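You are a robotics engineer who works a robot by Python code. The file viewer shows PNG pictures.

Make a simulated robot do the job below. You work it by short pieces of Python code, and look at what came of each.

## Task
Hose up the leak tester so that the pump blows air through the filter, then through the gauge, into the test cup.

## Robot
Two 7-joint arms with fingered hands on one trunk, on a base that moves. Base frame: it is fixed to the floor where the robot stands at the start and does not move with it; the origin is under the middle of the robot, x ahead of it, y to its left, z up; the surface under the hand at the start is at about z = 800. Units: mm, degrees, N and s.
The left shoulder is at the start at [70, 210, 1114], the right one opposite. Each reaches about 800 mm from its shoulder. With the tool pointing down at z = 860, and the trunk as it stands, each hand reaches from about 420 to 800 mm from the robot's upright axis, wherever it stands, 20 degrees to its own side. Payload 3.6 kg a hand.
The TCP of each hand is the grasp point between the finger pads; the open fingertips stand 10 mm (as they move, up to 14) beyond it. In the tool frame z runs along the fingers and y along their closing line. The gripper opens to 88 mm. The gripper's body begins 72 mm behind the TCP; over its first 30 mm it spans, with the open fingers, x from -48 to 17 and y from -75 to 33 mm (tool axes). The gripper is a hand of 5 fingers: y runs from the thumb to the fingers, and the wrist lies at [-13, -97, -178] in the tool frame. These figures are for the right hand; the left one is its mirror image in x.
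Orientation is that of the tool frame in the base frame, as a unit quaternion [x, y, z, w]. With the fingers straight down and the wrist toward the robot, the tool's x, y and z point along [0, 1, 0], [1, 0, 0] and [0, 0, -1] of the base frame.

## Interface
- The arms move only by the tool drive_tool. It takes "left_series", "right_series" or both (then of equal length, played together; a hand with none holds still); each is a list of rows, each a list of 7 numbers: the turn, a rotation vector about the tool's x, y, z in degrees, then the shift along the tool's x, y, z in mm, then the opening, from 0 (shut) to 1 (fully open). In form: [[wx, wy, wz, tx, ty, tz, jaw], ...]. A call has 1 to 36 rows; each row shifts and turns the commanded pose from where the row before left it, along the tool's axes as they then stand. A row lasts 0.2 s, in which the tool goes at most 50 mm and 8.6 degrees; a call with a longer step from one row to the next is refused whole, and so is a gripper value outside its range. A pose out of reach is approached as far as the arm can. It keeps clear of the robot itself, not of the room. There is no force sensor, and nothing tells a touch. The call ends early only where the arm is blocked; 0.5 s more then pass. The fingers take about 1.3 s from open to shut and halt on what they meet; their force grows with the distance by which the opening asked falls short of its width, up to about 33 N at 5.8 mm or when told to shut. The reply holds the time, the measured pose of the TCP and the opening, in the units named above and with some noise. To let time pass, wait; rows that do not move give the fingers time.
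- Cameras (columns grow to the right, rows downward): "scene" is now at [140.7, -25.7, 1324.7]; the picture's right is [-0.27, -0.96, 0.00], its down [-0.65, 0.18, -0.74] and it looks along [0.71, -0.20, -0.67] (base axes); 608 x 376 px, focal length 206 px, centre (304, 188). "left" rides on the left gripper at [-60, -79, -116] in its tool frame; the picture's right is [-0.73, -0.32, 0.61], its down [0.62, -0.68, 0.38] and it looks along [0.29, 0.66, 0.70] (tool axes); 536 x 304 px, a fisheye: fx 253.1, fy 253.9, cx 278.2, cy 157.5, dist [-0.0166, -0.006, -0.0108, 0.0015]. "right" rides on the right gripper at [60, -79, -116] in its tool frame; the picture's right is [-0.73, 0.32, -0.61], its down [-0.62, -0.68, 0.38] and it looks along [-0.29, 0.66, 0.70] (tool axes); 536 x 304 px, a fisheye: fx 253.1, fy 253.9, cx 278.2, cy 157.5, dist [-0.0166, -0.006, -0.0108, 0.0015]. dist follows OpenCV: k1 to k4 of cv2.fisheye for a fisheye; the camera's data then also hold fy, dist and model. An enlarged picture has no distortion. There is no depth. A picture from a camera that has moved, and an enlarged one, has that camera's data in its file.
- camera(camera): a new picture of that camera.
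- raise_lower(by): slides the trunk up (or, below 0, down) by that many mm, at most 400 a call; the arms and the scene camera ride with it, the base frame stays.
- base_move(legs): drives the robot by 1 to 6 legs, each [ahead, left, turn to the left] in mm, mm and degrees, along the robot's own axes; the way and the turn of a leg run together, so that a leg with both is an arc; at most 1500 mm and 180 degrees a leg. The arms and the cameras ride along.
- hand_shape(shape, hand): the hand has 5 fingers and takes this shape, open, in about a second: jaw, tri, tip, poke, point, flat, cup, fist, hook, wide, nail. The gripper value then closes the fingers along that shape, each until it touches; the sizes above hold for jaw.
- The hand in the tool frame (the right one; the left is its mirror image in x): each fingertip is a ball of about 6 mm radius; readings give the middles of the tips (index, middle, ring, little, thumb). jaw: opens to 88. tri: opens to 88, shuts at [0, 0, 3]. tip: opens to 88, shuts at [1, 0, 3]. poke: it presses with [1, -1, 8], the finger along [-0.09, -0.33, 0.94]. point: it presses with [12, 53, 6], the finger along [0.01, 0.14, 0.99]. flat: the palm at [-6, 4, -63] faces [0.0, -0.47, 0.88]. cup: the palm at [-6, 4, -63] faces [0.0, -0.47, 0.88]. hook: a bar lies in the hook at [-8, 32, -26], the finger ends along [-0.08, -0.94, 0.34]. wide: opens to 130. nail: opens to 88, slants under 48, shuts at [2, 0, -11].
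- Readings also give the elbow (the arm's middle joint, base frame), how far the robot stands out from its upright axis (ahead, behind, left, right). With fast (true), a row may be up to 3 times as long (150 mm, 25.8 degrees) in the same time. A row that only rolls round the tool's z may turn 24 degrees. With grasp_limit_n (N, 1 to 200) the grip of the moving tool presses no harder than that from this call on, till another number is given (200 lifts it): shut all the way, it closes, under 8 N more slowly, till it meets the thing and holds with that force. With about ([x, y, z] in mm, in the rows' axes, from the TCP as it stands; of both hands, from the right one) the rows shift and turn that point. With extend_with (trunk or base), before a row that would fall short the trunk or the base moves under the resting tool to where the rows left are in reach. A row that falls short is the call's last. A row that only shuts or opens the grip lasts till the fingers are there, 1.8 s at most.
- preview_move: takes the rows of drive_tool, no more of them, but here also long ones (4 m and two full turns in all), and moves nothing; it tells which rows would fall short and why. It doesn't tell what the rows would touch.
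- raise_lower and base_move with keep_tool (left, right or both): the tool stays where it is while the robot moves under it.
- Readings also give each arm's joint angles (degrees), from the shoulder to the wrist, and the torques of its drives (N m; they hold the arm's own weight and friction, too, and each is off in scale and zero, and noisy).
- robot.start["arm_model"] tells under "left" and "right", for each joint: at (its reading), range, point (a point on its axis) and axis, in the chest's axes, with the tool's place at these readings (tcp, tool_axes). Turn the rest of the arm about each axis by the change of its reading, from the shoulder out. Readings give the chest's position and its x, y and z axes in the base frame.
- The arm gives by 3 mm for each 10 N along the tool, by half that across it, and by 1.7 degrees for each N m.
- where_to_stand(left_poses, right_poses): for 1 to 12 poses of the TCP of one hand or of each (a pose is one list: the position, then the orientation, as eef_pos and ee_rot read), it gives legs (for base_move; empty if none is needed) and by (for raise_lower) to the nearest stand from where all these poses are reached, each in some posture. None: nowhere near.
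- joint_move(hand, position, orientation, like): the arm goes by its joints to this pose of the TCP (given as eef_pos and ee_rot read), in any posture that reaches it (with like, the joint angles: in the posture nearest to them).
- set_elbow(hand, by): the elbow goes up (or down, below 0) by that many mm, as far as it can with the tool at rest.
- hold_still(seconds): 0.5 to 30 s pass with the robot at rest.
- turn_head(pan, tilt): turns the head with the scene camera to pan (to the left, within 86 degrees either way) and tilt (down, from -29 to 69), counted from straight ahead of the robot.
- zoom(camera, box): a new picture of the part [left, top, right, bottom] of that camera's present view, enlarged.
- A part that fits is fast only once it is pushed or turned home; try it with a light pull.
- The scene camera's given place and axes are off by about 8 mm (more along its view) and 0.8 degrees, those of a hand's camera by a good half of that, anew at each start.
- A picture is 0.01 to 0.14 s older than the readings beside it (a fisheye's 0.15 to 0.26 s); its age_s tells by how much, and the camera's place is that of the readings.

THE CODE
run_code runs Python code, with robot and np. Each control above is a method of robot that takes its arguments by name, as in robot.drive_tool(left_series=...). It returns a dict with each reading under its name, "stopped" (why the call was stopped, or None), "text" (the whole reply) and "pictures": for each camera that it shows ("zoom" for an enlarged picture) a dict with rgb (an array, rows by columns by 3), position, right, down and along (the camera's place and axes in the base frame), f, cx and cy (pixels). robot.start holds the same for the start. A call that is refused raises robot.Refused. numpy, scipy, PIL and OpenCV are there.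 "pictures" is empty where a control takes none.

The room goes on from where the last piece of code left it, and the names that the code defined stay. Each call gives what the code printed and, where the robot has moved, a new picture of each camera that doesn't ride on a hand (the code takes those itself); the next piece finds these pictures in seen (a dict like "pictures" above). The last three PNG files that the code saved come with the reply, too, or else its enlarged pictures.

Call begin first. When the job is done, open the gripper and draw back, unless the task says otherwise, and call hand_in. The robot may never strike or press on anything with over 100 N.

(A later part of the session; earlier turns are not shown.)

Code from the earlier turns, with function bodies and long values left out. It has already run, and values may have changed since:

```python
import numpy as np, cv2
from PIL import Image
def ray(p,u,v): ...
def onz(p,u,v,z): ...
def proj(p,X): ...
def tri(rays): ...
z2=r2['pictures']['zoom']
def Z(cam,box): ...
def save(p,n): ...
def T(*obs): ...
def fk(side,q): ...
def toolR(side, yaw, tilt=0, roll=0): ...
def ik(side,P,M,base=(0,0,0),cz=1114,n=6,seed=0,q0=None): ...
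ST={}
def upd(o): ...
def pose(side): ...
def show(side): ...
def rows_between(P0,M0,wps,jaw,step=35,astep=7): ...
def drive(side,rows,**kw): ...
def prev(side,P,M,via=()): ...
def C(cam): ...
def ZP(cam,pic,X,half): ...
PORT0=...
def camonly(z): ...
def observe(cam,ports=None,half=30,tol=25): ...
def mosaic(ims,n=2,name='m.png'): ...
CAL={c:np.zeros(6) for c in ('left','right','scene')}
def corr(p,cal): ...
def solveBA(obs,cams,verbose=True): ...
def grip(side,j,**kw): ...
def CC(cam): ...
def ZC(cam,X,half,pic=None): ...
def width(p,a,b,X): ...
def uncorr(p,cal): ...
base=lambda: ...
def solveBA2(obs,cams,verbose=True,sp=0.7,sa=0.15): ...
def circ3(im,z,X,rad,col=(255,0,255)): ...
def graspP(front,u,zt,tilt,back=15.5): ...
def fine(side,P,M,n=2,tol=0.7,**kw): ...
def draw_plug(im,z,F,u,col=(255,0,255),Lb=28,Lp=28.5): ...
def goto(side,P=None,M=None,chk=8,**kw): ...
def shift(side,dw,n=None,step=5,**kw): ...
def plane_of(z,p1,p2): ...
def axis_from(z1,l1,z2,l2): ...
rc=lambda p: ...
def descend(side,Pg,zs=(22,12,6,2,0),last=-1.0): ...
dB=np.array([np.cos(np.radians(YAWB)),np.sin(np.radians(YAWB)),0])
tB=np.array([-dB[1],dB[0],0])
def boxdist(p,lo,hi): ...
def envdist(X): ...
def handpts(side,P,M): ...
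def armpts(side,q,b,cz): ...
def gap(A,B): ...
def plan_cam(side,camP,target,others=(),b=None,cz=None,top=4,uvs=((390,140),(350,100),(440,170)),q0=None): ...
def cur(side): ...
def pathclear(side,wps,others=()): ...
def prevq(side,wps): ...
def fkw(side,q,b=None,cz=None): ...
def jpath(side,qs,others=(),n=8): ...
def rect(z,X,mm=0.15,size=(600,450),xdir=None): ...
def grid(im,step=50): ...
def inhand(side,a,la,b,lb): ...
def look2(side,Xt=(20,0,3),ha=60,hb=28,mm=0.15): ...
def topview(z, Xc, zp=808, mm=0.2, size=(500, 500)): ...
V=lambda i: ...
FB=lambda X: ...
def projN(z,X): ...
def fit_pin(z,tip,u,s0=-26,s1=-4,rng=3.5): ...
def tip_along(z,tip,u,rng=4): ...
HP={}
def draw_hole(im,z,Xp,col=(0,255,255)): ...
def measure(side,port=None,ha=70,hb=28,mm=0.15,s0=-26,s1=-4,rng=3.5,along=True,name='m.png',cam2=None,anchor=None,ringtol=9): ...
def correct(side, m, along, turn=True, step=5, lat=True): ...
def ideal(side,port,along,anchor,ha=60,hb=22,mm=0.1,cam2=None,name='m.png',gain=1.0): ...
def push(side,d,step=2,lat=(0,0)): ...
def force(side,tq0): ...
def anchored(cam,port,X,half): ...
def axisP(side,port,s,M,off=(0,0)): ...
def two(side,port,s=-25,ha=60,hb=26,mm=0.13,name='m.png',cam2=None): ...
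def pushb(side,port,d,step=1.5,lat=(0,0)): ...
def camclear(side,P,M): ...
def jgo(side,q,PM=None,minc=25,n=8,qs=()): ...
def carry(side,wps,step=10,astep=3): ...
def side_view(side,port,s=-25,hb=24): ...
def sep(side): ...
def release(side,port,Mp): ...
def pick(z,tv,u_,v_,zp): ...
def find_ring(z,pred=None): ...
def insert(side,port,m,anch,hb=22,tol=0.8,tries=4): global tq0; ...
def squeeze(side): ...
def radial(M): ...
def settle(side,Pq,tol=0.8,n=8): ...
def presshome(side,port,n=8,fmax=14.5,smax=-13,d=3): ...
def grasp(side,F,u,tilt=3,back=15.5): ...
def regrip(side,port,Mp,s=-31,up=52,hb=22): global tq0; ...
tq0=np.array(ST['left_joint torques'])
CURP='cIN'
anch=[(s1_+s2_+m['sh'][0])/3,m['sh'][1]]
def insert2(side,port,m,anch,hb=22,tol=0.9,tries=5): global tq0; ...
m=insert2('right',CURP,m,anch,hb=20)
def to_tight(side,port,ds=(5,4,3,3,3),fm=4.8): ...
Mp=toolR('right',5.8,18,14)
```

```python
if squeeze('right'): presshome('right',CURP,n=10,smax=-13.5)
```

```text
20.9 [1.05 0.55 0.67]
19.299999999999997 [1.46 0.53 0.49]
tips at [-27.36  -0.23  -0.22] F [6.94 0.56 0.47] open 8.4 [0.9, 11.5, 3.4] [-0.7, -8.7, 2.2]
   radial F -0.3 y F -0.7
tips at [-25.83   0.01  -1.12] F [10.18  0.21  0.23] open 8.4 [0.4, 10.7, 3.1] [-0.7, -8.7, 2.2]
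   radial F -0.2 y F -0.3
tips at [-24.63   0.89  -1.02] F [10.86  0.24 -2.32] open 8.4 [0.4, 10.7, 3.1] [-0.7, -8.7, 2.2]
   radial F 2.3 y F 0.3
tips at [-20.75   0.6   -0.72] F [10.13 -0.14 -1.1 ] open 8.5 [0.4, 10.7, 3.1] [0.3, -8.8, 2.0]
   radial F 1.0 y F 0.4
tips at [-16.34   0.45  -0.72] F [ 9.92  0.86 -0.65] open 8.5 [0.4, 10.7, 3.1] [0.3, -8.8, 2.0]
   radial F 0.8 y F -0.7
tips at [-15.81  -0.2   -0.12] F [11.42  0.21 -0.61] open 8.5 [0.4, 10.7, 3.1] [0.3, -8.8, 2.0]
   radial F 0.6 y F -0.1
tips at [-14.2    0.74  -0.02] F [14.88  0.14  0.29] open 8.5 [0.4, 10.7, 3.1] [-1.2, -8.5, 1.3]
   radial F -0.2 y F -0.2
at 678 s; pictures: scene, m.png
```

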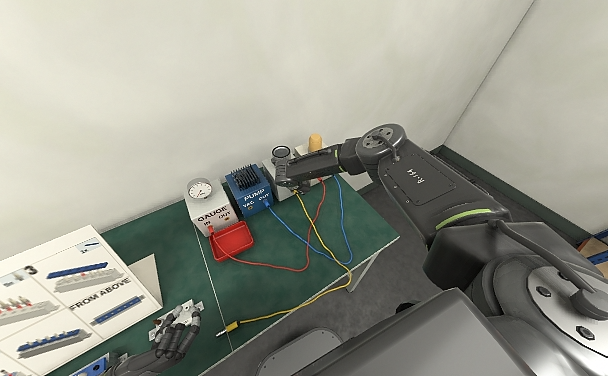

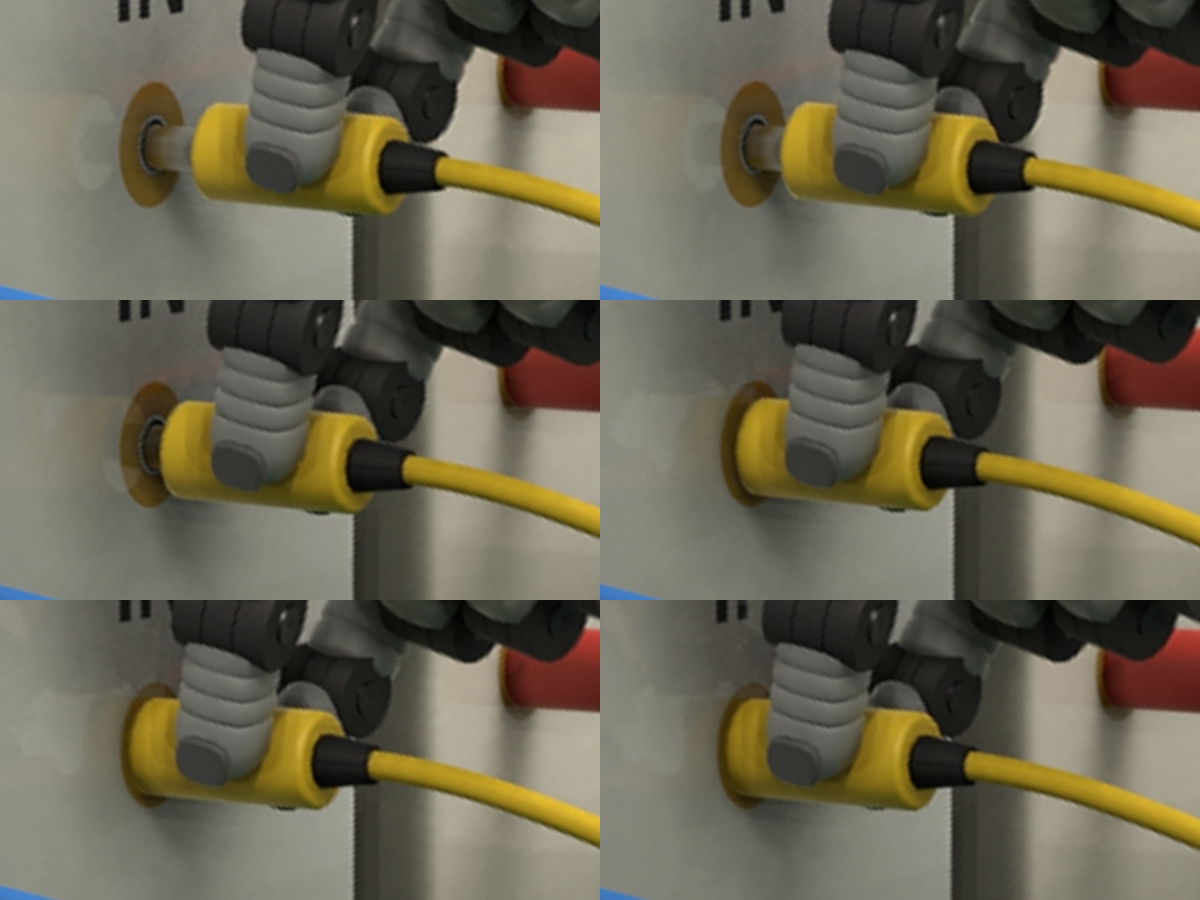

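```python
release('right',CURP,Mp)
goto('right',[680,-310,950],toolR('right',35,12,14),step=20,astep=5)
goto('right',[610,-280,950],toolR('right',80,5,0),step=20,astep=6)
upd(robot.hand_shape(shape='tri',hand='right'));grip('right',0.27,grasp_limit_n=10)
upd(robot.base_move(legs=[[-38,250,0]]));print(base())
Mg=toolR('right',92,3);Ph=np.array([480,20,865.])
wps=[([520,0,910],toolR('right',88,4)),(Ph,Mg)];print(prevq('right',wps),pathclear('right',wps,[cur('left')]))
goto('right',Ph,Mg,via=wps[:1],step=20,astep=5);upd(robot.hold_still(seconds=.5))
X=np.array([478,40,808.]);z=ZC('right',X,75);tv=topview(z,X,mm=.22);save(tv,'a.png')
```

```text
tips at [-16.74   0.39  -0.52] F [ 7.86  1.19 -0.04] open 8.5 [0.4, 10.7, 3.1] [0.6, -9.2, 2.0]
right shift [-31.83 -11.33  32.3 ] got [-32.7 -11.1  32.2] at [ 770.8 -309.7  885.3] turn [-0.02 -0.02  0.11]
right at [ 682.2 -310.8  950.3] err [ 2.2 -0.8  0.3] ang [-0.12 -0.35  0.1 ] q [95.3, 49.8, -125.1, 114.2, 51.7, -66.6, 138.5] open 25.7
right at [ 609.9 -279.2  950.1] err [-0.1  0.8  0.1] ang [-0.08  0.43  0.28] q [90.7, 57.7, -127.8, 133.3, 21.8, -66.1, 110.9] open 25.7
(162.5, 169.5, np.float64(-0.933931884720009))
every row is in reach (50, 177)
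right at [480.6  18.5 865.2] err [ 0.6 -1.5  0.2] ang [ 0.16 -0.13  0.02] q [62.9, 50.4, -124.1, 133.7, -3.3, -74.7, 111.2] open 23.0
at 696 s; pictures: scene, m.png, a.png
```

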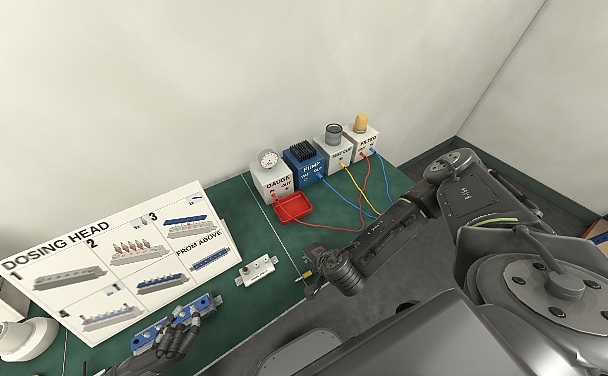

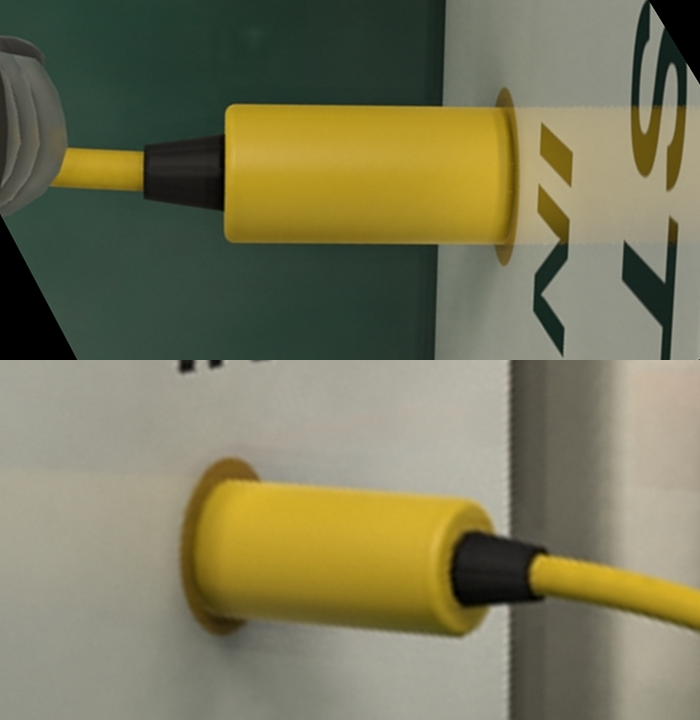

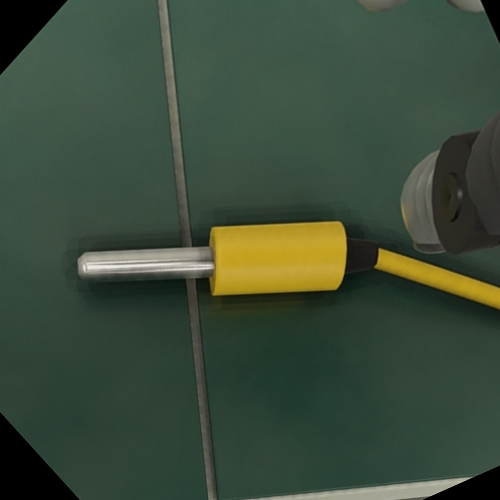

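```python
F=pick(z,tv,212,261,808);u=pick(z,tv,79,266,808)-F
Mg=grasp('right',F,u)
```

```text
[475.59  48.34 808.  ] [476.17  32.7  810.  ] 92.15021607940072
right at [476.8  34.7 839.8] err [ 0.63  2.   -0.2 ] ang [-0.    0.02  0.36] q [57.9, 46.4, -122.2, 128.7, -5.1, -74.8, 111.8] open 23.0
18 [ 1.23 -1.   19.5 ] [10.17, 1.91, 2.59, 3.9] 23.0
9 [-1.67 -0.2   7.9 ] [10.15, 1.77, 2.5, 3.91] 23.0
4 [0.33 0.4  5.6 ] [10.13, 1.92, 2.53, 3.69] 23.0
0 [-0.17 -1.   -0.1 ] [7.93, 1.35, 1.99, 3.59] 23.7
touch [ 0.93 -0.2  -0.4 ] -3.6
[473.7  33.6 808.7] 8.3 [[8.4, 8.2, 3.9], [-7.3, 8.8, 2.4], [-21.0, -4.8, -48.8], [-30.6, -6.7, -52.9], [0.5, -13.2, 3.4]]
right shift [ 0.  0. 14.] got [ 3.3 -0.2 12.4] at [477.   33.4 821.1] turn [-0.24 -0.09  0.16]
[[6.9, 8.6, 2.9], [-6.9, 10.2, 3.1], [-20.8, -4.1, -55.3], [-31.2, -3.4, -59.3], [-1.0, -13.1, 3.6]] 22.5
at 708 s; pictures: scene, m.png
```

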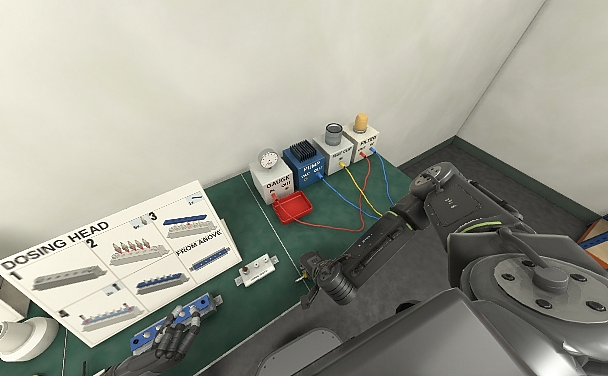

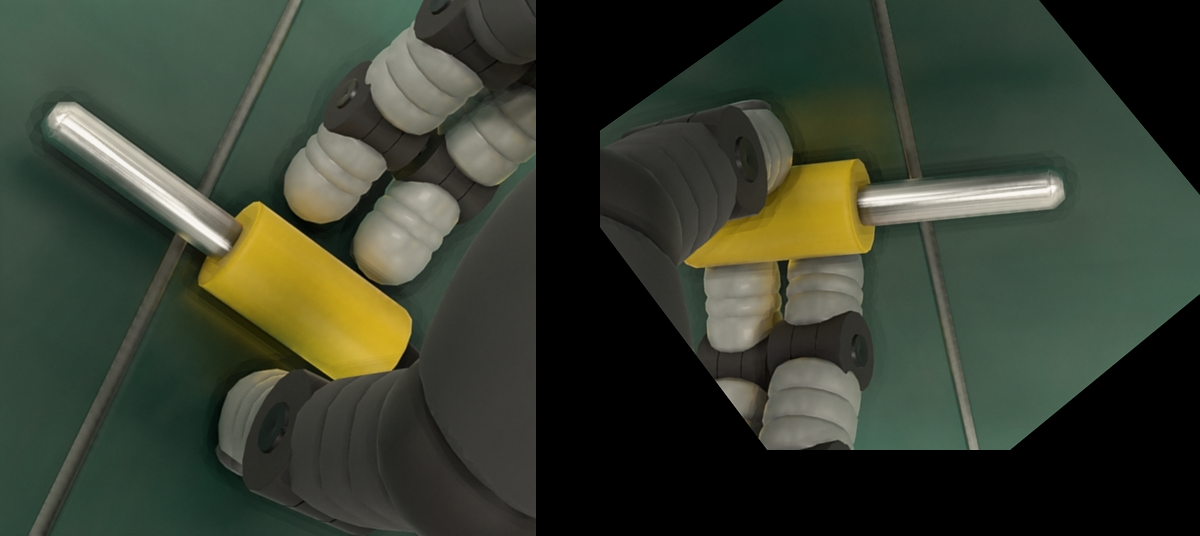

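```python
print(prevq('left',[(pose('left')[0]+[15,-30,45],pose('left')[1])]))
goto('left',pose('left')[0]+[15,-30,45],pose('left')[1],step=15)
Mi=toolR('right',5.8,4,54);Pp=PORT0['gOUT']-dB*90+[0,0,12];print(camclear('right',PORT0['gOUT']-22*dB,Mi))
wps=[([510,25,856],toolR('right',88,3,3)),([590,0,865],toolR('right',65,4,15)),([655,-30,868],toolR('right',32,4,36)),(Pp,Mi)]
print(prevq('right',wps+[(Pp+dB*70,Mi)]),pathclear('right',wps,[cur('left')]))
carry('right',wps);upd(robot.hold_still(seconds=.5))
a,b=look2('right',(35,0,3),ha=70,hb=22,mm=0.2);mosaic([a['rgb'],b['rgb']])
```

```text
every row is in reach
left at [ 486.3  284.4 1037.5] err [ 1.2 -0.4 -1.5] ang [0. 0. 0.] q [16.5, 80.7, -71.5, 131.9, 27.4, 32.7, -70.1] open 24.2
{'box': 56, 'dial': 25, 'fins': 26, 'cup': 158, 'filt': 312}
every row is in reach (-14, 142)
[507.5  24.  856.2] sep 21.8 [62.1, 48.2, -117.6, 128.2, 5.9, -73.1, 109.6]
[591.1   1.7 864.6] sep 21.0 [68.7, 45.7, -108.1, 112.6, 37.1, -68.6, 110.8]
[654.7 -31.4 868.9] sep 21.0 [67.9, 44.3, -97.4, 87.9, 71.8, -64.2, 108.1]
[702.9 -42.9 862.5] sep 21.2 [60.7, 43.0, -86.7, 70.5, 91.4, -58.4, 108.6]
at 720 s; pictures: scene, m.png
```

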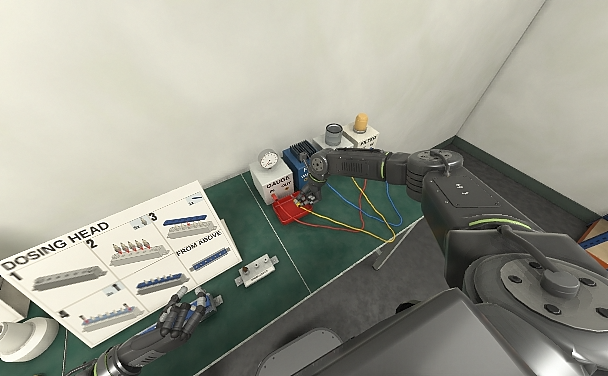

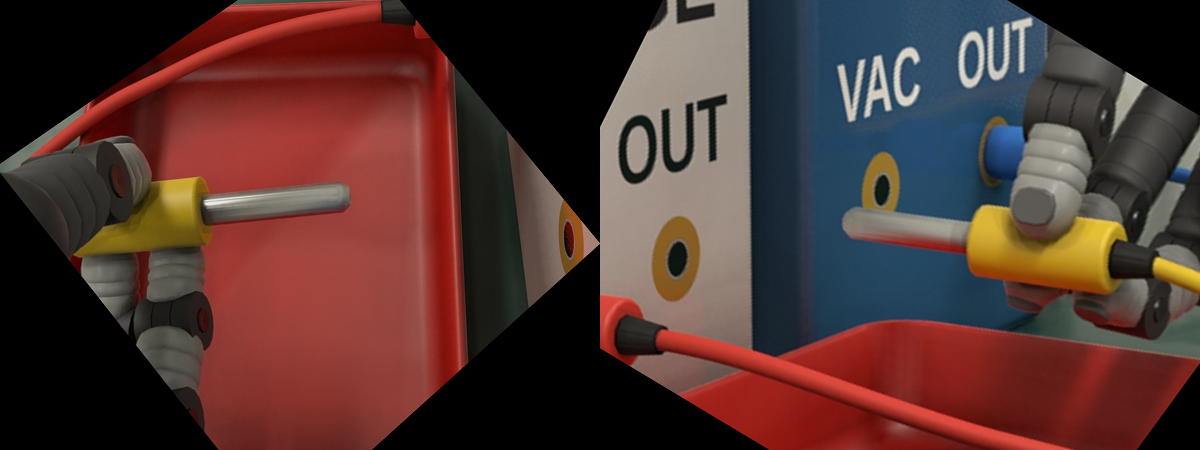

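```python
HP['right']=inhand('right',a,[(350,195),(205,210)],b,[(243,222),(380,240)])
CURP='gOUT'
m=measure('right',CURP,ha=88,hb=22,mm=.2,name='a.png');s1_=m['sh'][0]
correct('right',m,-28)
m=measure('right',CURP,ha=75,hb=22,mm=.17)
P,M=pose('right');print(camclear('right',P+dB*48,M),prevq('right',[(P+dB*50,M)]))
```

```text
stereo angle 81 tip [44.85 -3.92  7.96] [44.73 -3.87  7.9 ] [0.1 0.1] front [15.24 -2.25  5.15] [14.98 -2.14  5.1 ] [0.3 0.3] len 29.8 u tool [ 0.99 -0.06  0.09] world yaw,pitch [8.55 1.75]
ring seen [True, True] shifts [array([-0.84,  1.42,  0.3 ]), array([ 0.51, -0.12,  1.91])]
open 8.2 stereo 81 tipH [45.01 -4.93  6.09] uH [ 0.99 -0.05  0.09] yaw,pitch [8.28 1.68] scores [7.  8.7]
tip-port (along,left,up) [-44.76   6.36  13.57]
right at [719.2 -44.4 851. ] err [-0.6   1.1   0.74] ang [-0.12  0.25 -0.02] q [60.2, 38.3, -85.9, 61.6, 93.3, -59.9, 106.5] open 8.1
ring seen [True, True] shifts [array([-0.61,  0.47,  0.11]), array([ 0.56, -0.08,  1.91])]
open 7.3 stereo 83 tipH [47.58 -4.58  6.73] uH [ 1.   -0.05  0.06] yaw,pitch [4.32 0.54] scores [7.  7.9]
tip-port (along,left,up) [-25.74   0.26  -0.11]
{'box': 53, 'dial': 30, 'fins': 23, 'cup': 152, 'filt': 306} every row is in reach
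at 723 s; pictures: scene, a.png, m.png
```

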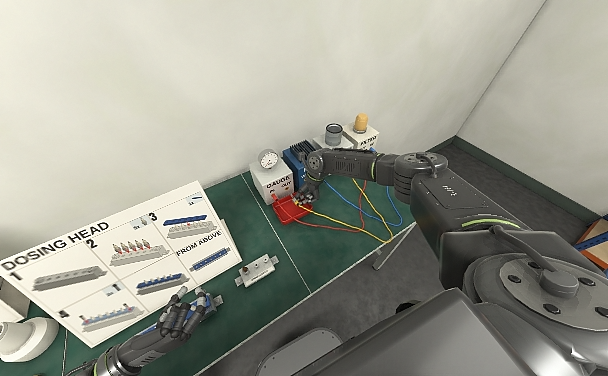

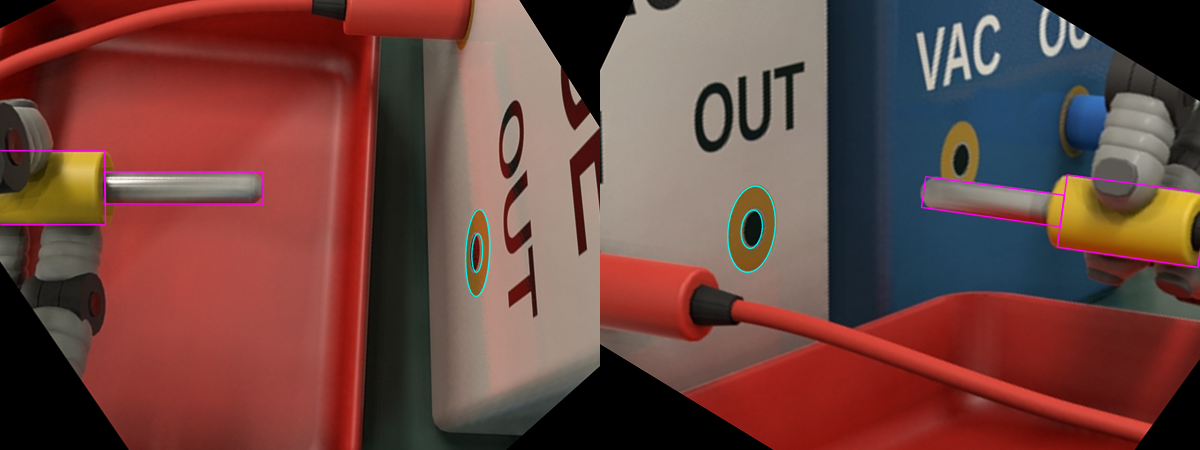

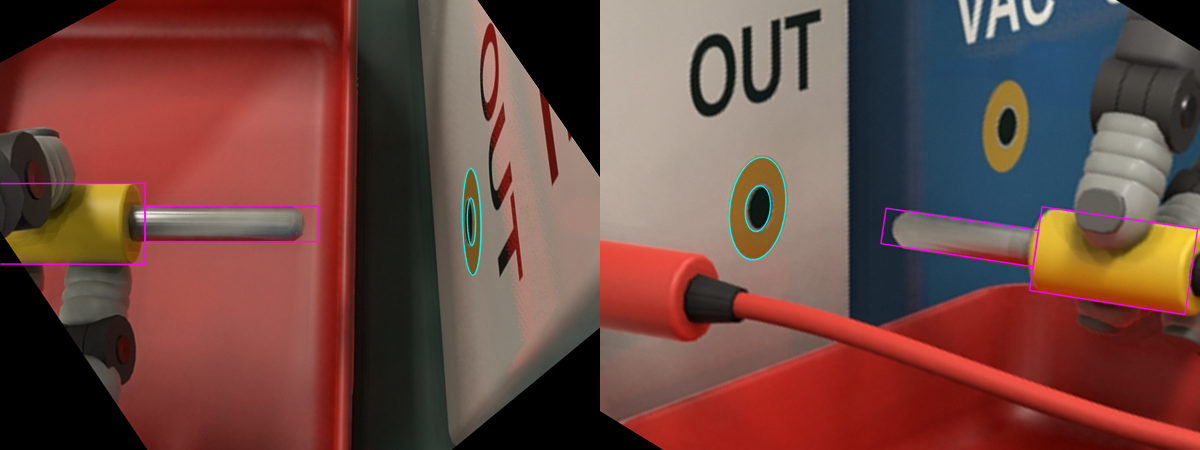

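```python
HP['right']=(HP['right'][0]-HP['right'][1]*2.6,HP['right'][1]);m['e'][0]-=2.6
anch=[(s1_+m['sh'][0])/2,m['sh'][1]]
correct('right',m,-7)
m=measure('right',CURP,ha=60,hb=22,anchor=anch,along=False,rng=3,s1=-7,name='b.png')
if np.hypot(*m['e'][1:])<4: m=insert2('right',CURP,m,anch,hb=22)
```

```text
right at [742.5 -44.8 852. ] err [ 1.82 -1.24  0.36] ang [ 0.2  -0.09  0.42] q [61.2, 32.6, -84.2, 50.6, 95.4, -63.0, 99.1] open 7.3
ring seen [False, True] shifts [array([-0.72,  0.94,  0.2 ]), array([0.63, 0.01, 1.84])]
open 7.1 stereo 82 tipH [44.93 -4.86  7.07] uH [ 1.   -0.04  0.07] yaw,pitch [ 6.34 -0.17] scores [8.5 7.6]
tip-port (along,left,up) [-5.2   0.3   0.55]
right shift [-0.12 -0.29 -0.5 ] got [-1.6  1.1 -0.7] at [741.1 -43.5 851.3] turn [ 0.   -0.05  0.1 ]
ring seen [False, True] shifts [array([-0.72,  0.94,  0.2 ]), array([ 0.55, -0.06,  1.81])]
open 7.2 stereo 83 tipH [45.   -4.93  6.46] uH [ 1.   -0.05  0.04] yaw,pitch [5.29 0.8 ] scores [8.5 8.5]
tip-port (along,left,up) [-6.86  0.92  0.17]
right shift [ 0.76 -0.76 -0.16] got [ 2.1 -0.5  0.3] at [743.  -44.2 851.5] turn [ 0.   -0.05  0.1 ]
ring seen [False, True] shifts [array([-0.72,  0.94,  0.2 ]), array([0.75, 0.08, 1.88])]
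open 7.2 stereo 82 tipH [45.08 -4.89  5.99] uH [ 1.   -0.06  0.05] yaw,pitch [6.16 1.37] scores [8.1 7.4]
tip-port (along,left,up) [-4.68 -0.12  0.76]
right shift [9.63 0.98 0.  ] got [9.1 0.6 0.6] at [752.2 -43.6 852.1] turn [ 0.16 -0.05 -0.15]
tip by hand [ 5.06 -1.68  1.18] open 7.2 tq [19.78, 1.93, 3.18, 1.09, 0.2, 0.02, 0.01]
[-0.19 -0.16  0.7 ]
at 729 s; pictures: scene, b.png, a.png, m.png
```

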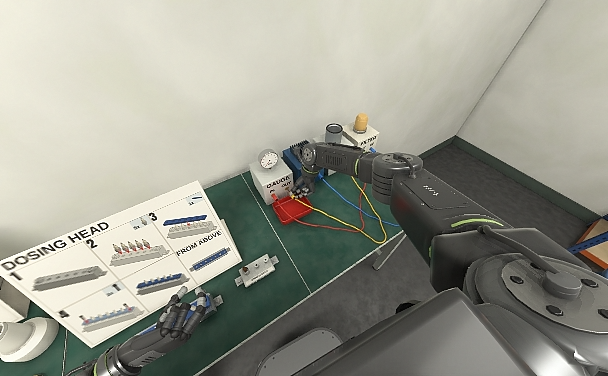

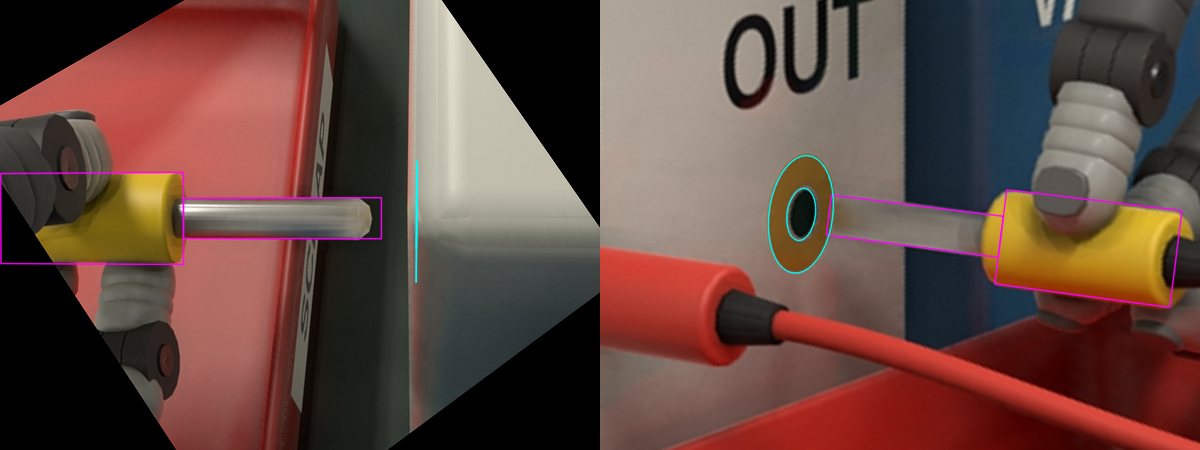

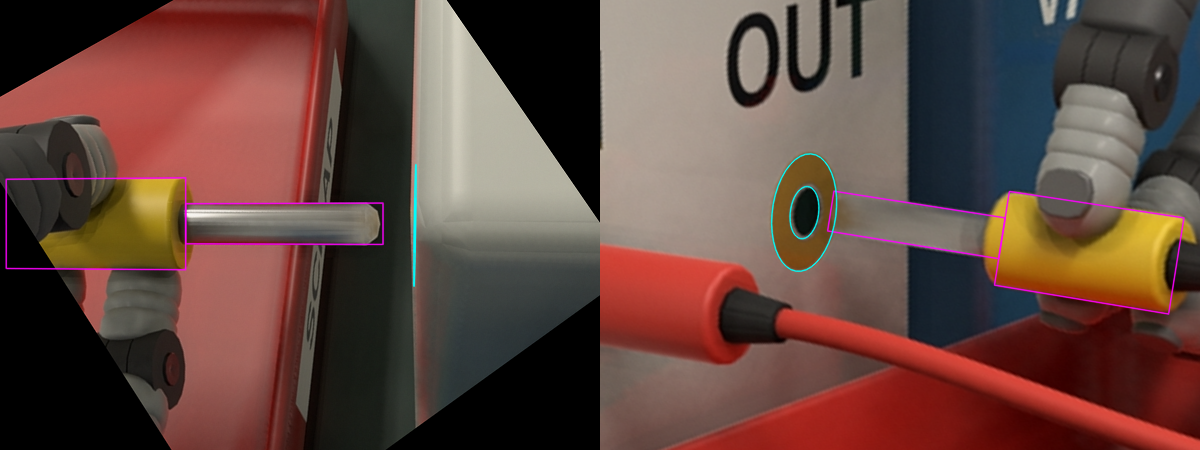

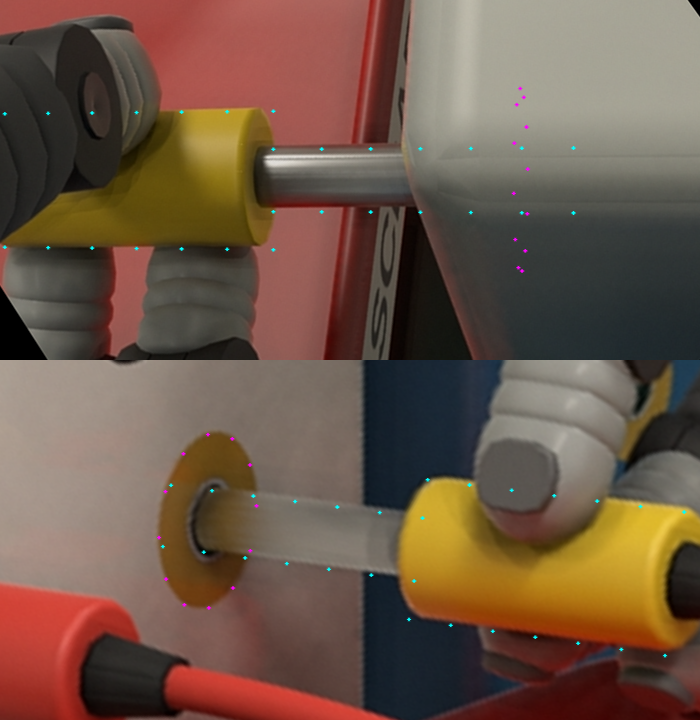

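```python
al=push('right',6,lat=(0,-0.6));print(force('right',tq0))
al=to_tight('right',CURP);Image.fromarray(side_view('right',CURP,hb=20)).save('a.png')
Mp=toolR('right',5.8,19,32);print(camclear('right',axisP('right',CURP,-12,Mp),Mp))
a,b=regrip('right',CURP,Mp,s=-30,up=50,hb=21)
```

```text
right shift [ 5.97  0.61 -0.6 ] got [ 5.2  0.3 -2. ] at [757.4 -43.4 850.1] turn [ 0.1   0.05 -0.1 ]
tip by hand [10.48 -2.13 -0.81] open 8.4 tq [21.07, 1.5, 3.47, 1.12, 0.25, 0.31, 0.04]
[ 1.24 -0.07  1.24]
right shift [4.97 0.51 0.  ] got [ 3.5 -0.4  0.4] at [761.1 -43.8 850.5] turn [-0.    0.1   0.05]
tip by hand [14.22 -2.69 -0.47] open 8.7 tq [22.86, 1.41, 3.82, 0.42, 0.18, 1.04, 0.24]
[ 5.03 -0.82  0.83]
{'box': 77, 'dial': 18, 'fins': 80, 'cup': 218, 'filt': 370}
right shift [-1.99 -0.2  -0.  ] got [-0.4 -0.4  0.2] at [761.  -44.1 850.7] turn [ 0.1  -0.05  0.1 ]
right shift [ -9.38 -26.67  19.11] got [ -9.4 -27.   16.1] at [752.  -68.7 868.9] turn [0.67 0.06 0.16]
{'box': 76, 'dial': 18, 'fins': 80, 'cup': 218, 'filt': 370} every row is in reach
right at [736.  -66.3 891.9] err [-0.63 -1.07 -1.04] ang [-0.2  -0.03  0.02] q [71.3, 44.0, -98.7, 84.7, 61.0, -60.4, 145.8] open 24.2
right at [754.9 -47.  870.1] err [0.13 1.28 1.21] ang [ 0.17 -0.02 -0.04] q [68.9, 37.7, -97.9, 76.0, 61.5, -58.1, 143.9] open 27.1
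right at [760.8 -36.5 851.8] err [ 0.56  1.15 -1.05] ang [ 0.17 -0.02 -0.04] q [66.9, 34.4, -97.7, 71.5, 60.9, -56.5, 143.5] open 27.1
settle 4 [ 0.06 -0.15 -0.55]
at 748 s; pictures: scene, a.png, m.png
```

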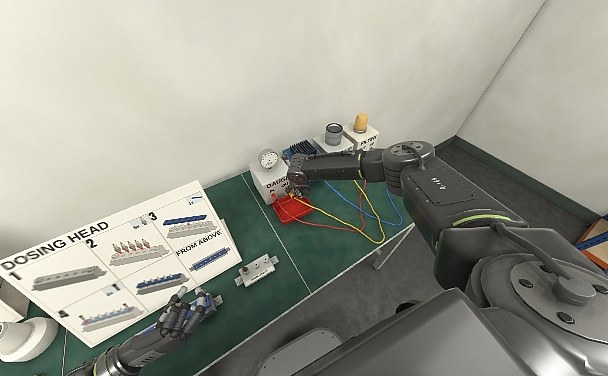

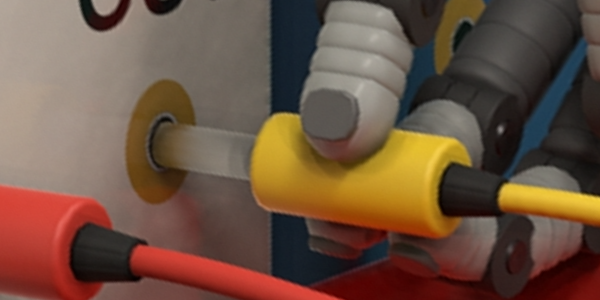

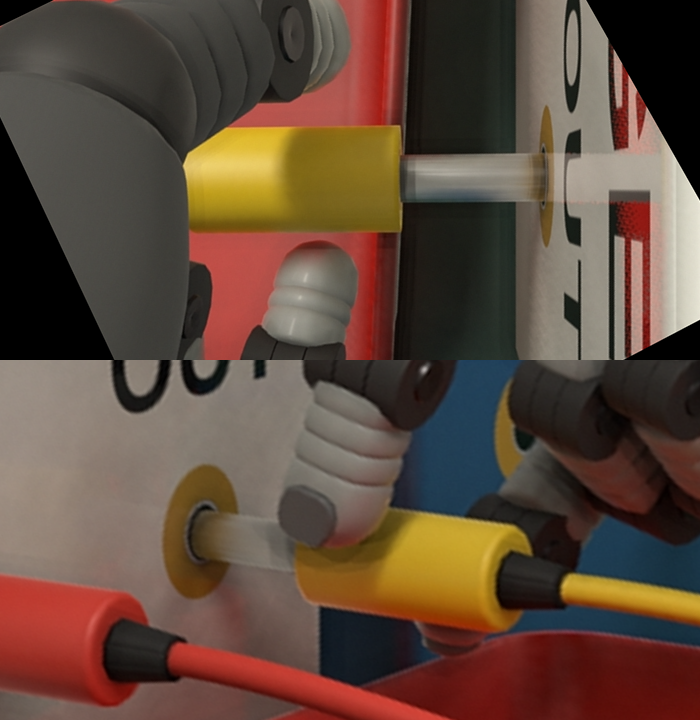

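```python
Pq=axisP('right',CURP,-38,Mp)+radial(Mp)*0.9;goto('right',Pq,Mp,step=3);settle('right',Pq);tq0=np.array(ST['right_joint torques'])
if squeeze('right'): presshome('right',CURP,n=13,smax=-14)
```

```text
right at [752.6 -40.2 852.3] err [ 0.33 -1.85 -0.38] ang [-0.29  0.21 -0.05] q [66.8, 35.6, -97.9, 74.0, 59.7, -57.5, 145.0] open 27.1
settle 5 [-0.27  0.05 -0.58]
21.2 [-0.13  0.31  0.91]
18.200000000000003 [0.27 0.24 0.78]
tips at [-36.55  -0.33   0.14] F [3.49 0.3  1.55] open 8.9 [1.0, 9.8, 2.5] [0.0, -8.4, 1.7]
   radial F -1.2 y F -1.1
tips at [-33.72  -0.11  -0.36] F [2.43 0.06 1.46] open 8.9 [1.0, 9.8, 2.5] [0.0, -8.4, 1.7]
   radial F -1.2 y F -0.8
tips at [-31.16  -0.68  -0.16] F [3.87 0.06 1.11] open 8.9 [1.0, 9.8, 2.5] [0.0, -8.4, 1.7]
   radial F -0.9 y F -0.6
tips at [-28.65  -0.63   0.24] F [ 7.4  -0.08  2.1 ] open 8.8 [1.0, 9.8, 2.5] [0.6, -9.4, 2.3]
   radial F -1.8 y F -1.0
tips at [-26.95  -0.71  -0.17] F [6.8  0.13 2.71] open 8.9 [1.0, 9.8, 2.5] [0.6, -9.4, 2.3]
   radial F -2.2 y F -1.5
tips at [-23.78  -0.22   1.44] F [ 7.43 -0.31  2.1 ] open 8.9 [1.0, 9.8, 2.5] [0.6, -9.4, 2.3]
   radial F -2.0 y F -0.8
tips at [-19.95  -1.12   0.13] F [ 7.62 -0.91  2.37] open 8.8 [1.0, 9.8, 2.5] [0.6, -9.4, 2.3]
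   radial F -2.5 y F -0.5
tips at [-18.38  -0.36   0.74] F [ 8.76 -1.01  2.83] open 8.5 [1.0, 9.8, 2.5] [0.0, -10.5, 2.4]
   radial F -2.9 y F -0.6
tips at [-13.2   -4.02   4.14] F [ 4.54  3.85 -4.35] open 7.4 [1.1, 5.5, 2.4] [2.0, -5.9, 0.6]
   radial F 5.7 y F -1.0
at 770 s; pictures: scene, m.png
```

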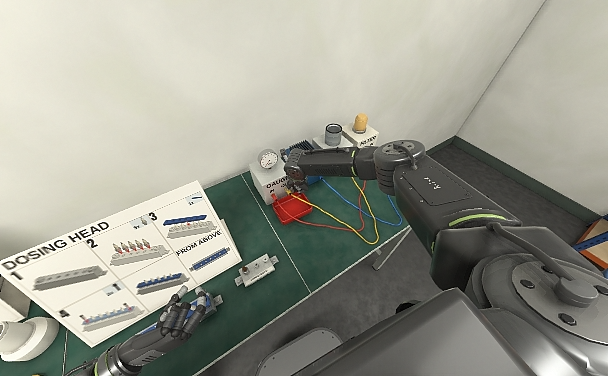

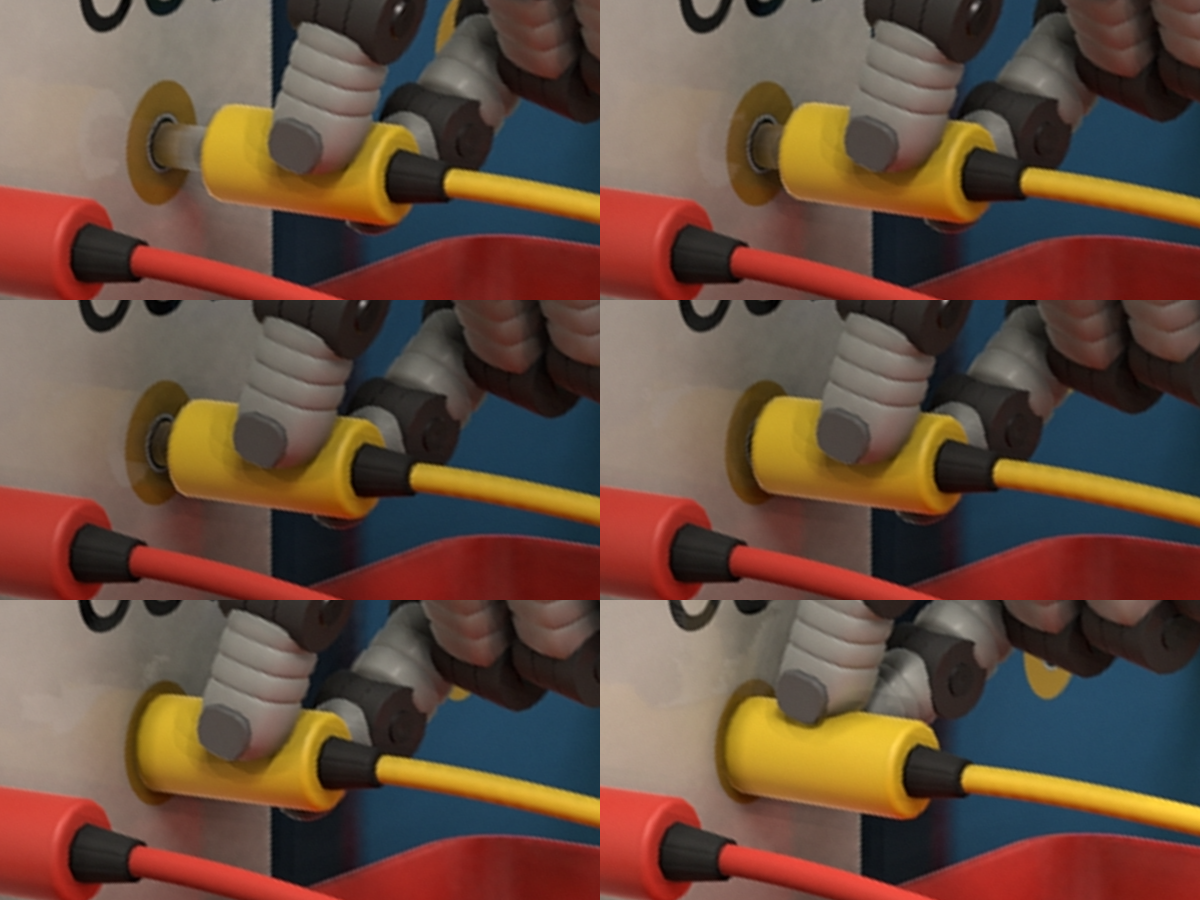

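```python
grip('right',0.27,grasp_limit_n=10)
Pq=axisP('right',CURP,-21,Mp)+radial(Mp)*0.6;goto('right',Pq,Mp,step=3);settle('right',Pq);tq0=np.array(ST['right_joint torques'])
a,b=two('right',CURP,-15,ha=45,hb=20,mm=0.1,name='a.png')
if squeeze('right'): presshome('right',CURP,n=5,smax=-13,fmax=13.5,d=2.5)
```

```text
right at [769.6 -37.6 853.4] err [ 0.4  -0.81  0.47] ang [ 0.19 -0.09 -0.18] q [67.2, 32.8, -97.7, 68.3, 62.3, -56.2, 141.7] open 24.3
settle 3 [-0.4   0.19 -0.53]
20.4 [0.33 0.68 0.28]
21.3 [ 1.11  0.45 -0.14]
tips at [-20.31   0.24   0.45] F [4.41 0.51 0.89] open 9.6 [0.8, 11.8, 3.2] [0.4, -9.4, 1.7]
   radial F -0.5 y F -0.9
tips at [-19.23  -0.07   0.05] F [8.67 0.41 1.88] open 9.4 [0.8, 11.8, 3.2] [-0.9, -9.5, 2.8]
   radial F -1.4 y F -1.3
tips at [-18.04  -0.19   0.55] F [11.4  -0.17  1.76] open 9.3 [0.0, 11.2, 2.7] [-1.9, -9.6, 1.8]
   radial F -1.6 y F -0.8
tips at [-16.48  -0.65   1.75] F [13.73 -0.59  1.7 ] open 9.4 [0.0, 11.2, 2.7] [-1.9, -9.6, 1.8]
   radial F -1.8 y F -0.4
at 784 s; pictures: scene, a.png, m.png
```

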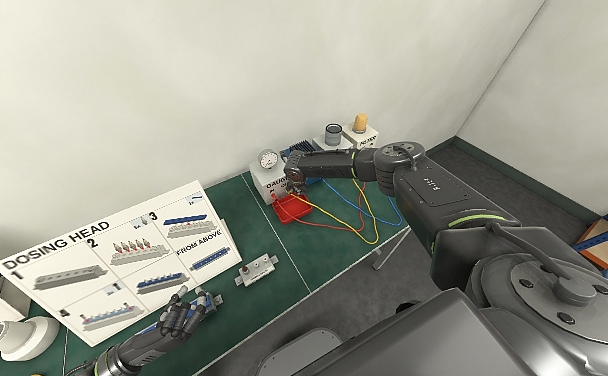

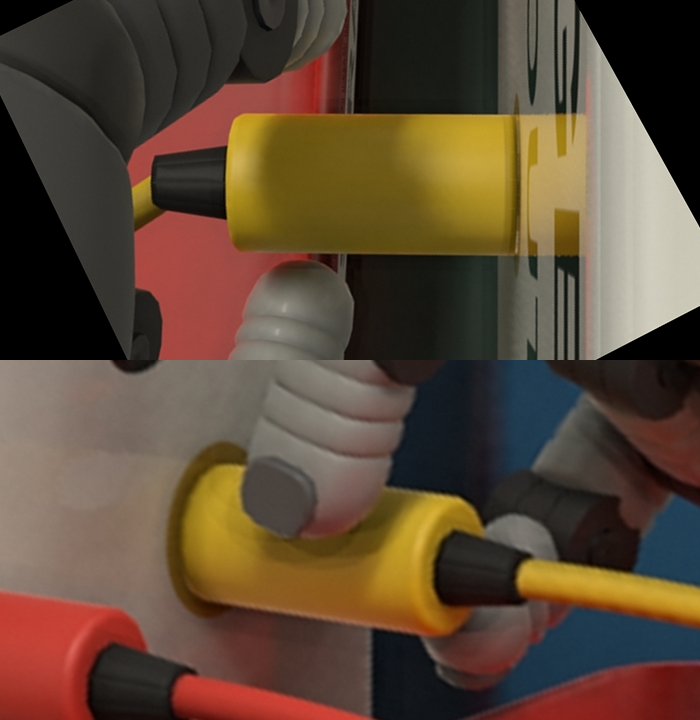

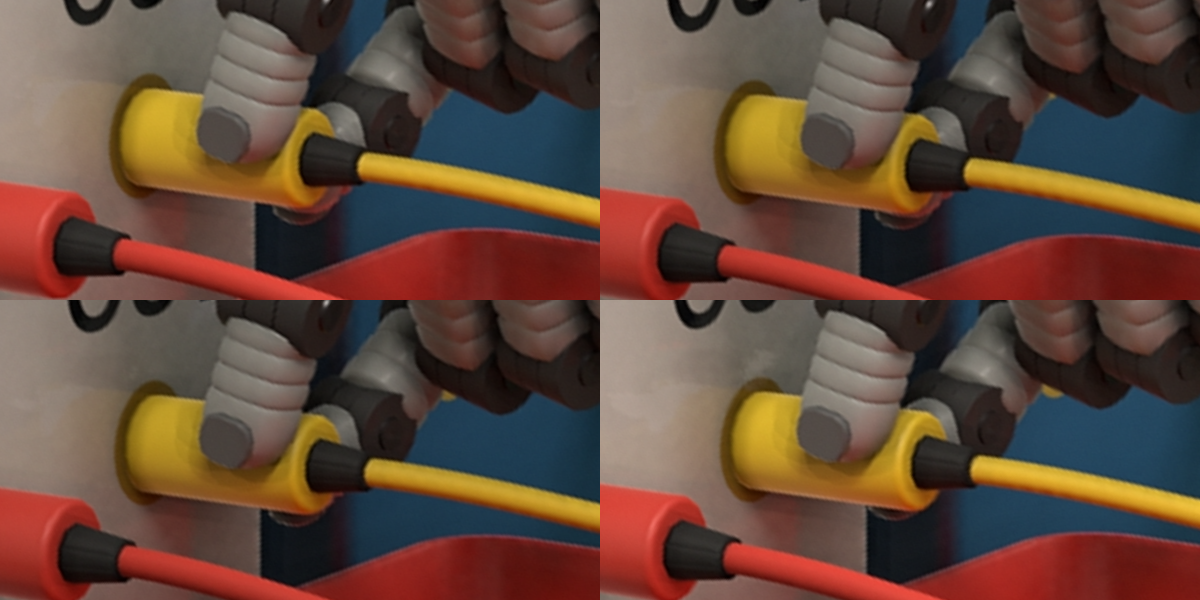

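```python
release('right',CURP,Mp)
goto('right',[690,-110,950],toolR('right',15,15,25),step=20,astep=5)
upd(robot.hold_still(seconds=8));ims=[]
def shot(k):
    X=PORT0[k]-dB*15;im=rect(ZC('right',X,32),X,0.16,(400,260),xdir=dB)['rgb'].copy();cv2.putText(im,k,(5,18),0,.6,(255,255,255),2);return im
ims+=[shot('gIN'),shot('gOUT'),shot('pOUT')]
wps=[([700,-370,955],toolR('right',15,12,20))];print(prevq('right',wps))
goto('right',*wps[0],step=25);upd(robot.hold_still(seconds=.5))
ims+=[shot('cIN'),shot('fOUT'),shot('fIN')];mosaic(ims,3,'a.png')
```

```text
tips at [-16.89  -0.71   0.35] F [ 7.41 -0.52  1.64] open 9.8 [0.0, 11.2, 2.7] [0.0, -8.7, 1.7]
right shift [-31.45 -20.82  28.06] got [-31.2 -21.1  27.5] at [743.5 -56.7 882.2] turn [-0.11 -0.11 -0.05]
right at [ 688.1 -110.1  950. ] err [-1.9 -0.1  0. ] ang [-0.17 -0.1   0.03] q [77.5, 56.2, -99.1, 100.5, 60.7, -69.2, 134.5] open 23.8
every row is in reach
right at [ 700.9 -371.5  958. ] err [ 0.9 -1.5  3. ] ang [ 0.05 -0.06  0.02] q [78.0, 66.5, -98.5, 66.1, 77.0, -56.6, 86.8] open 23.8
at 802 s; pictures: scene, m.png, a.png
```

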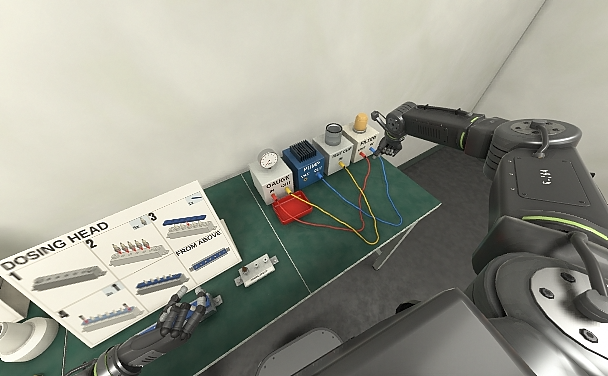

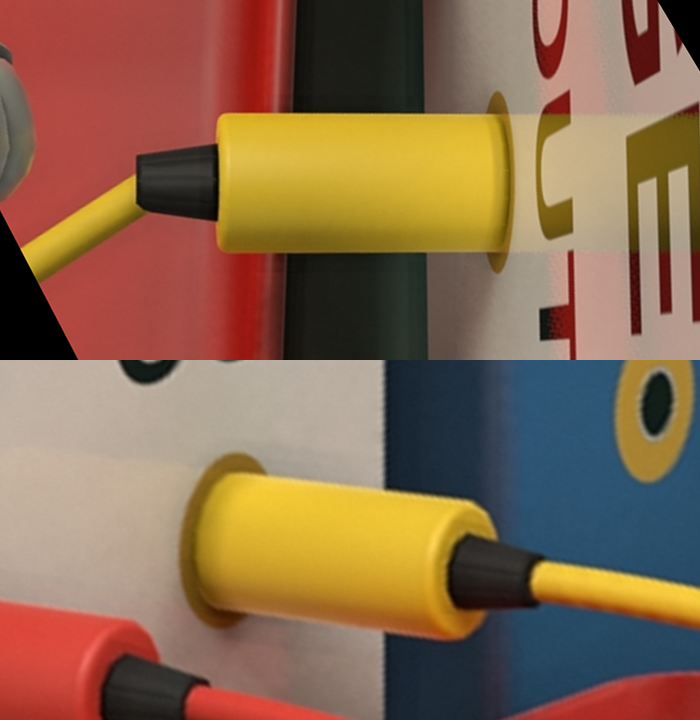

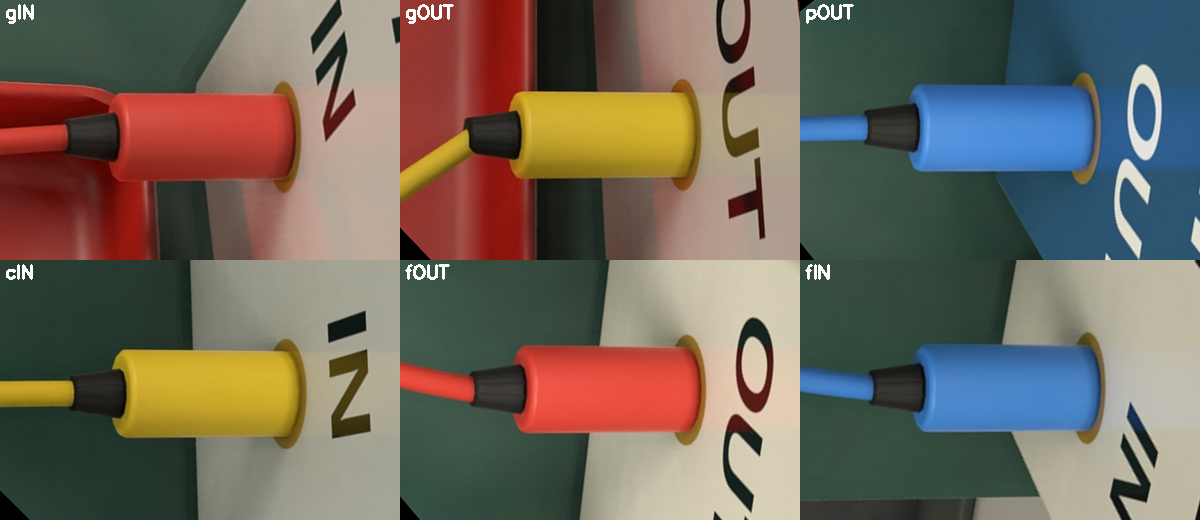

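```python
goto('right',[600,-400,1060],toolR('right',75,10,0),step=25,astep=6)
upd(robot.hand_shape(shape='jaw',hand='right'));grip('right',1.0)
upd(robot.hand_shape(shape='jaw',hand='left'));grip('left',1.0)
upd(robot.base_move(legs=[[-160,-150,0]]));upd(robot.turn_head(pan=-16,tilt=48));upd(robot.hold_still(seconds=3));print(base());show('left');show('right')
sp=CC('scene');u,v=proj(sp,[660,-180,830]);z=corr(Z('scene',[u-105,v-80,u+105,v+65]),CAL['scene']);save(z,'a.png')
t1=topview(z,[730,-40],828,0.4,(500,400))['rgb'];t0=topview(corr(z2,CAL['scene']),[730,-40],828,0.4,(500,400))['rgb'];mosaic([t0,t1],2,'b.png')
```

```text
right at [ 601.4 -398.7 1057.2] err [ 1.4  1.3 -2.8] ang [ 0.05 -0.07 -0.09] q [81.1, 97.2, -91.8, 91.3, 95.4, -41.4, 9.3] open 23.8
(1.5, 18.0, np.float64(-0.796439683343219))
left t 816.6 pos [325.0, 135.7, 1039.2] rot [0.707, -0.168, 0.641, 0.247] open 82.5 q [16.5, 80.7, -71.5, 131.8, 27.3, 32.8, -70.0] elb [105.0, 527.6, 1209.6]
right t 816.6 pos [440.4, -546.9, 1058.1] rot [0.791, 0.606, 0.068, -0.053] open 82.0 q [81.1, 97.3, -91.7, 91.5, 95.1, -41.5, 9.4] elb [55.7, -500.2, 1285.9]
at 817 s; pictures: scene, a.png, b.png
```

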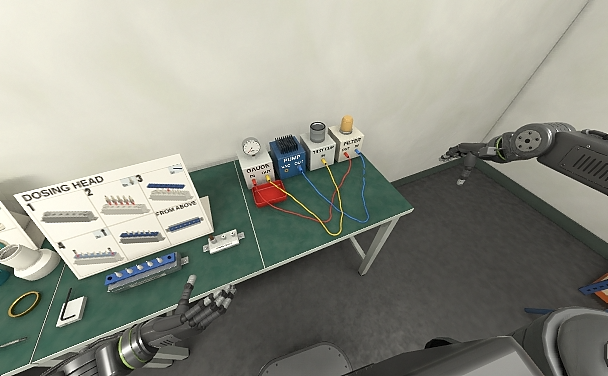

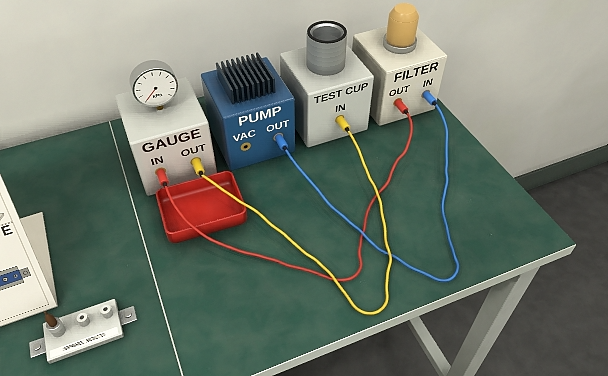

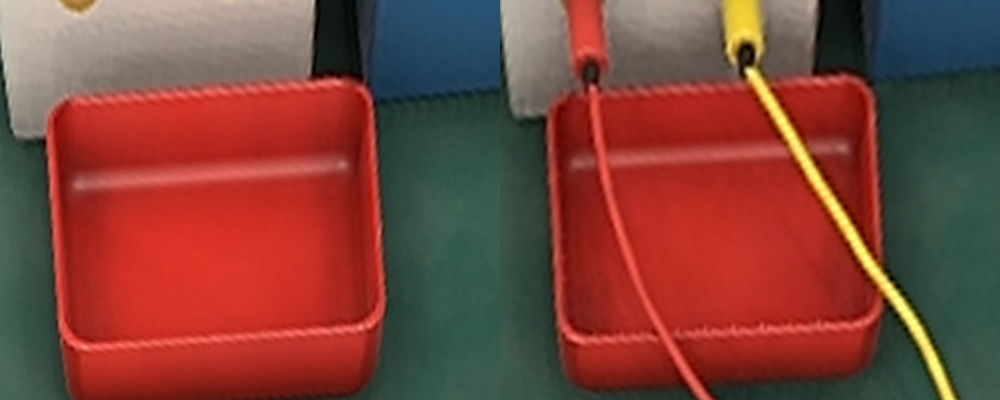

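Request:
hand_in()

```text
Handed in.
```

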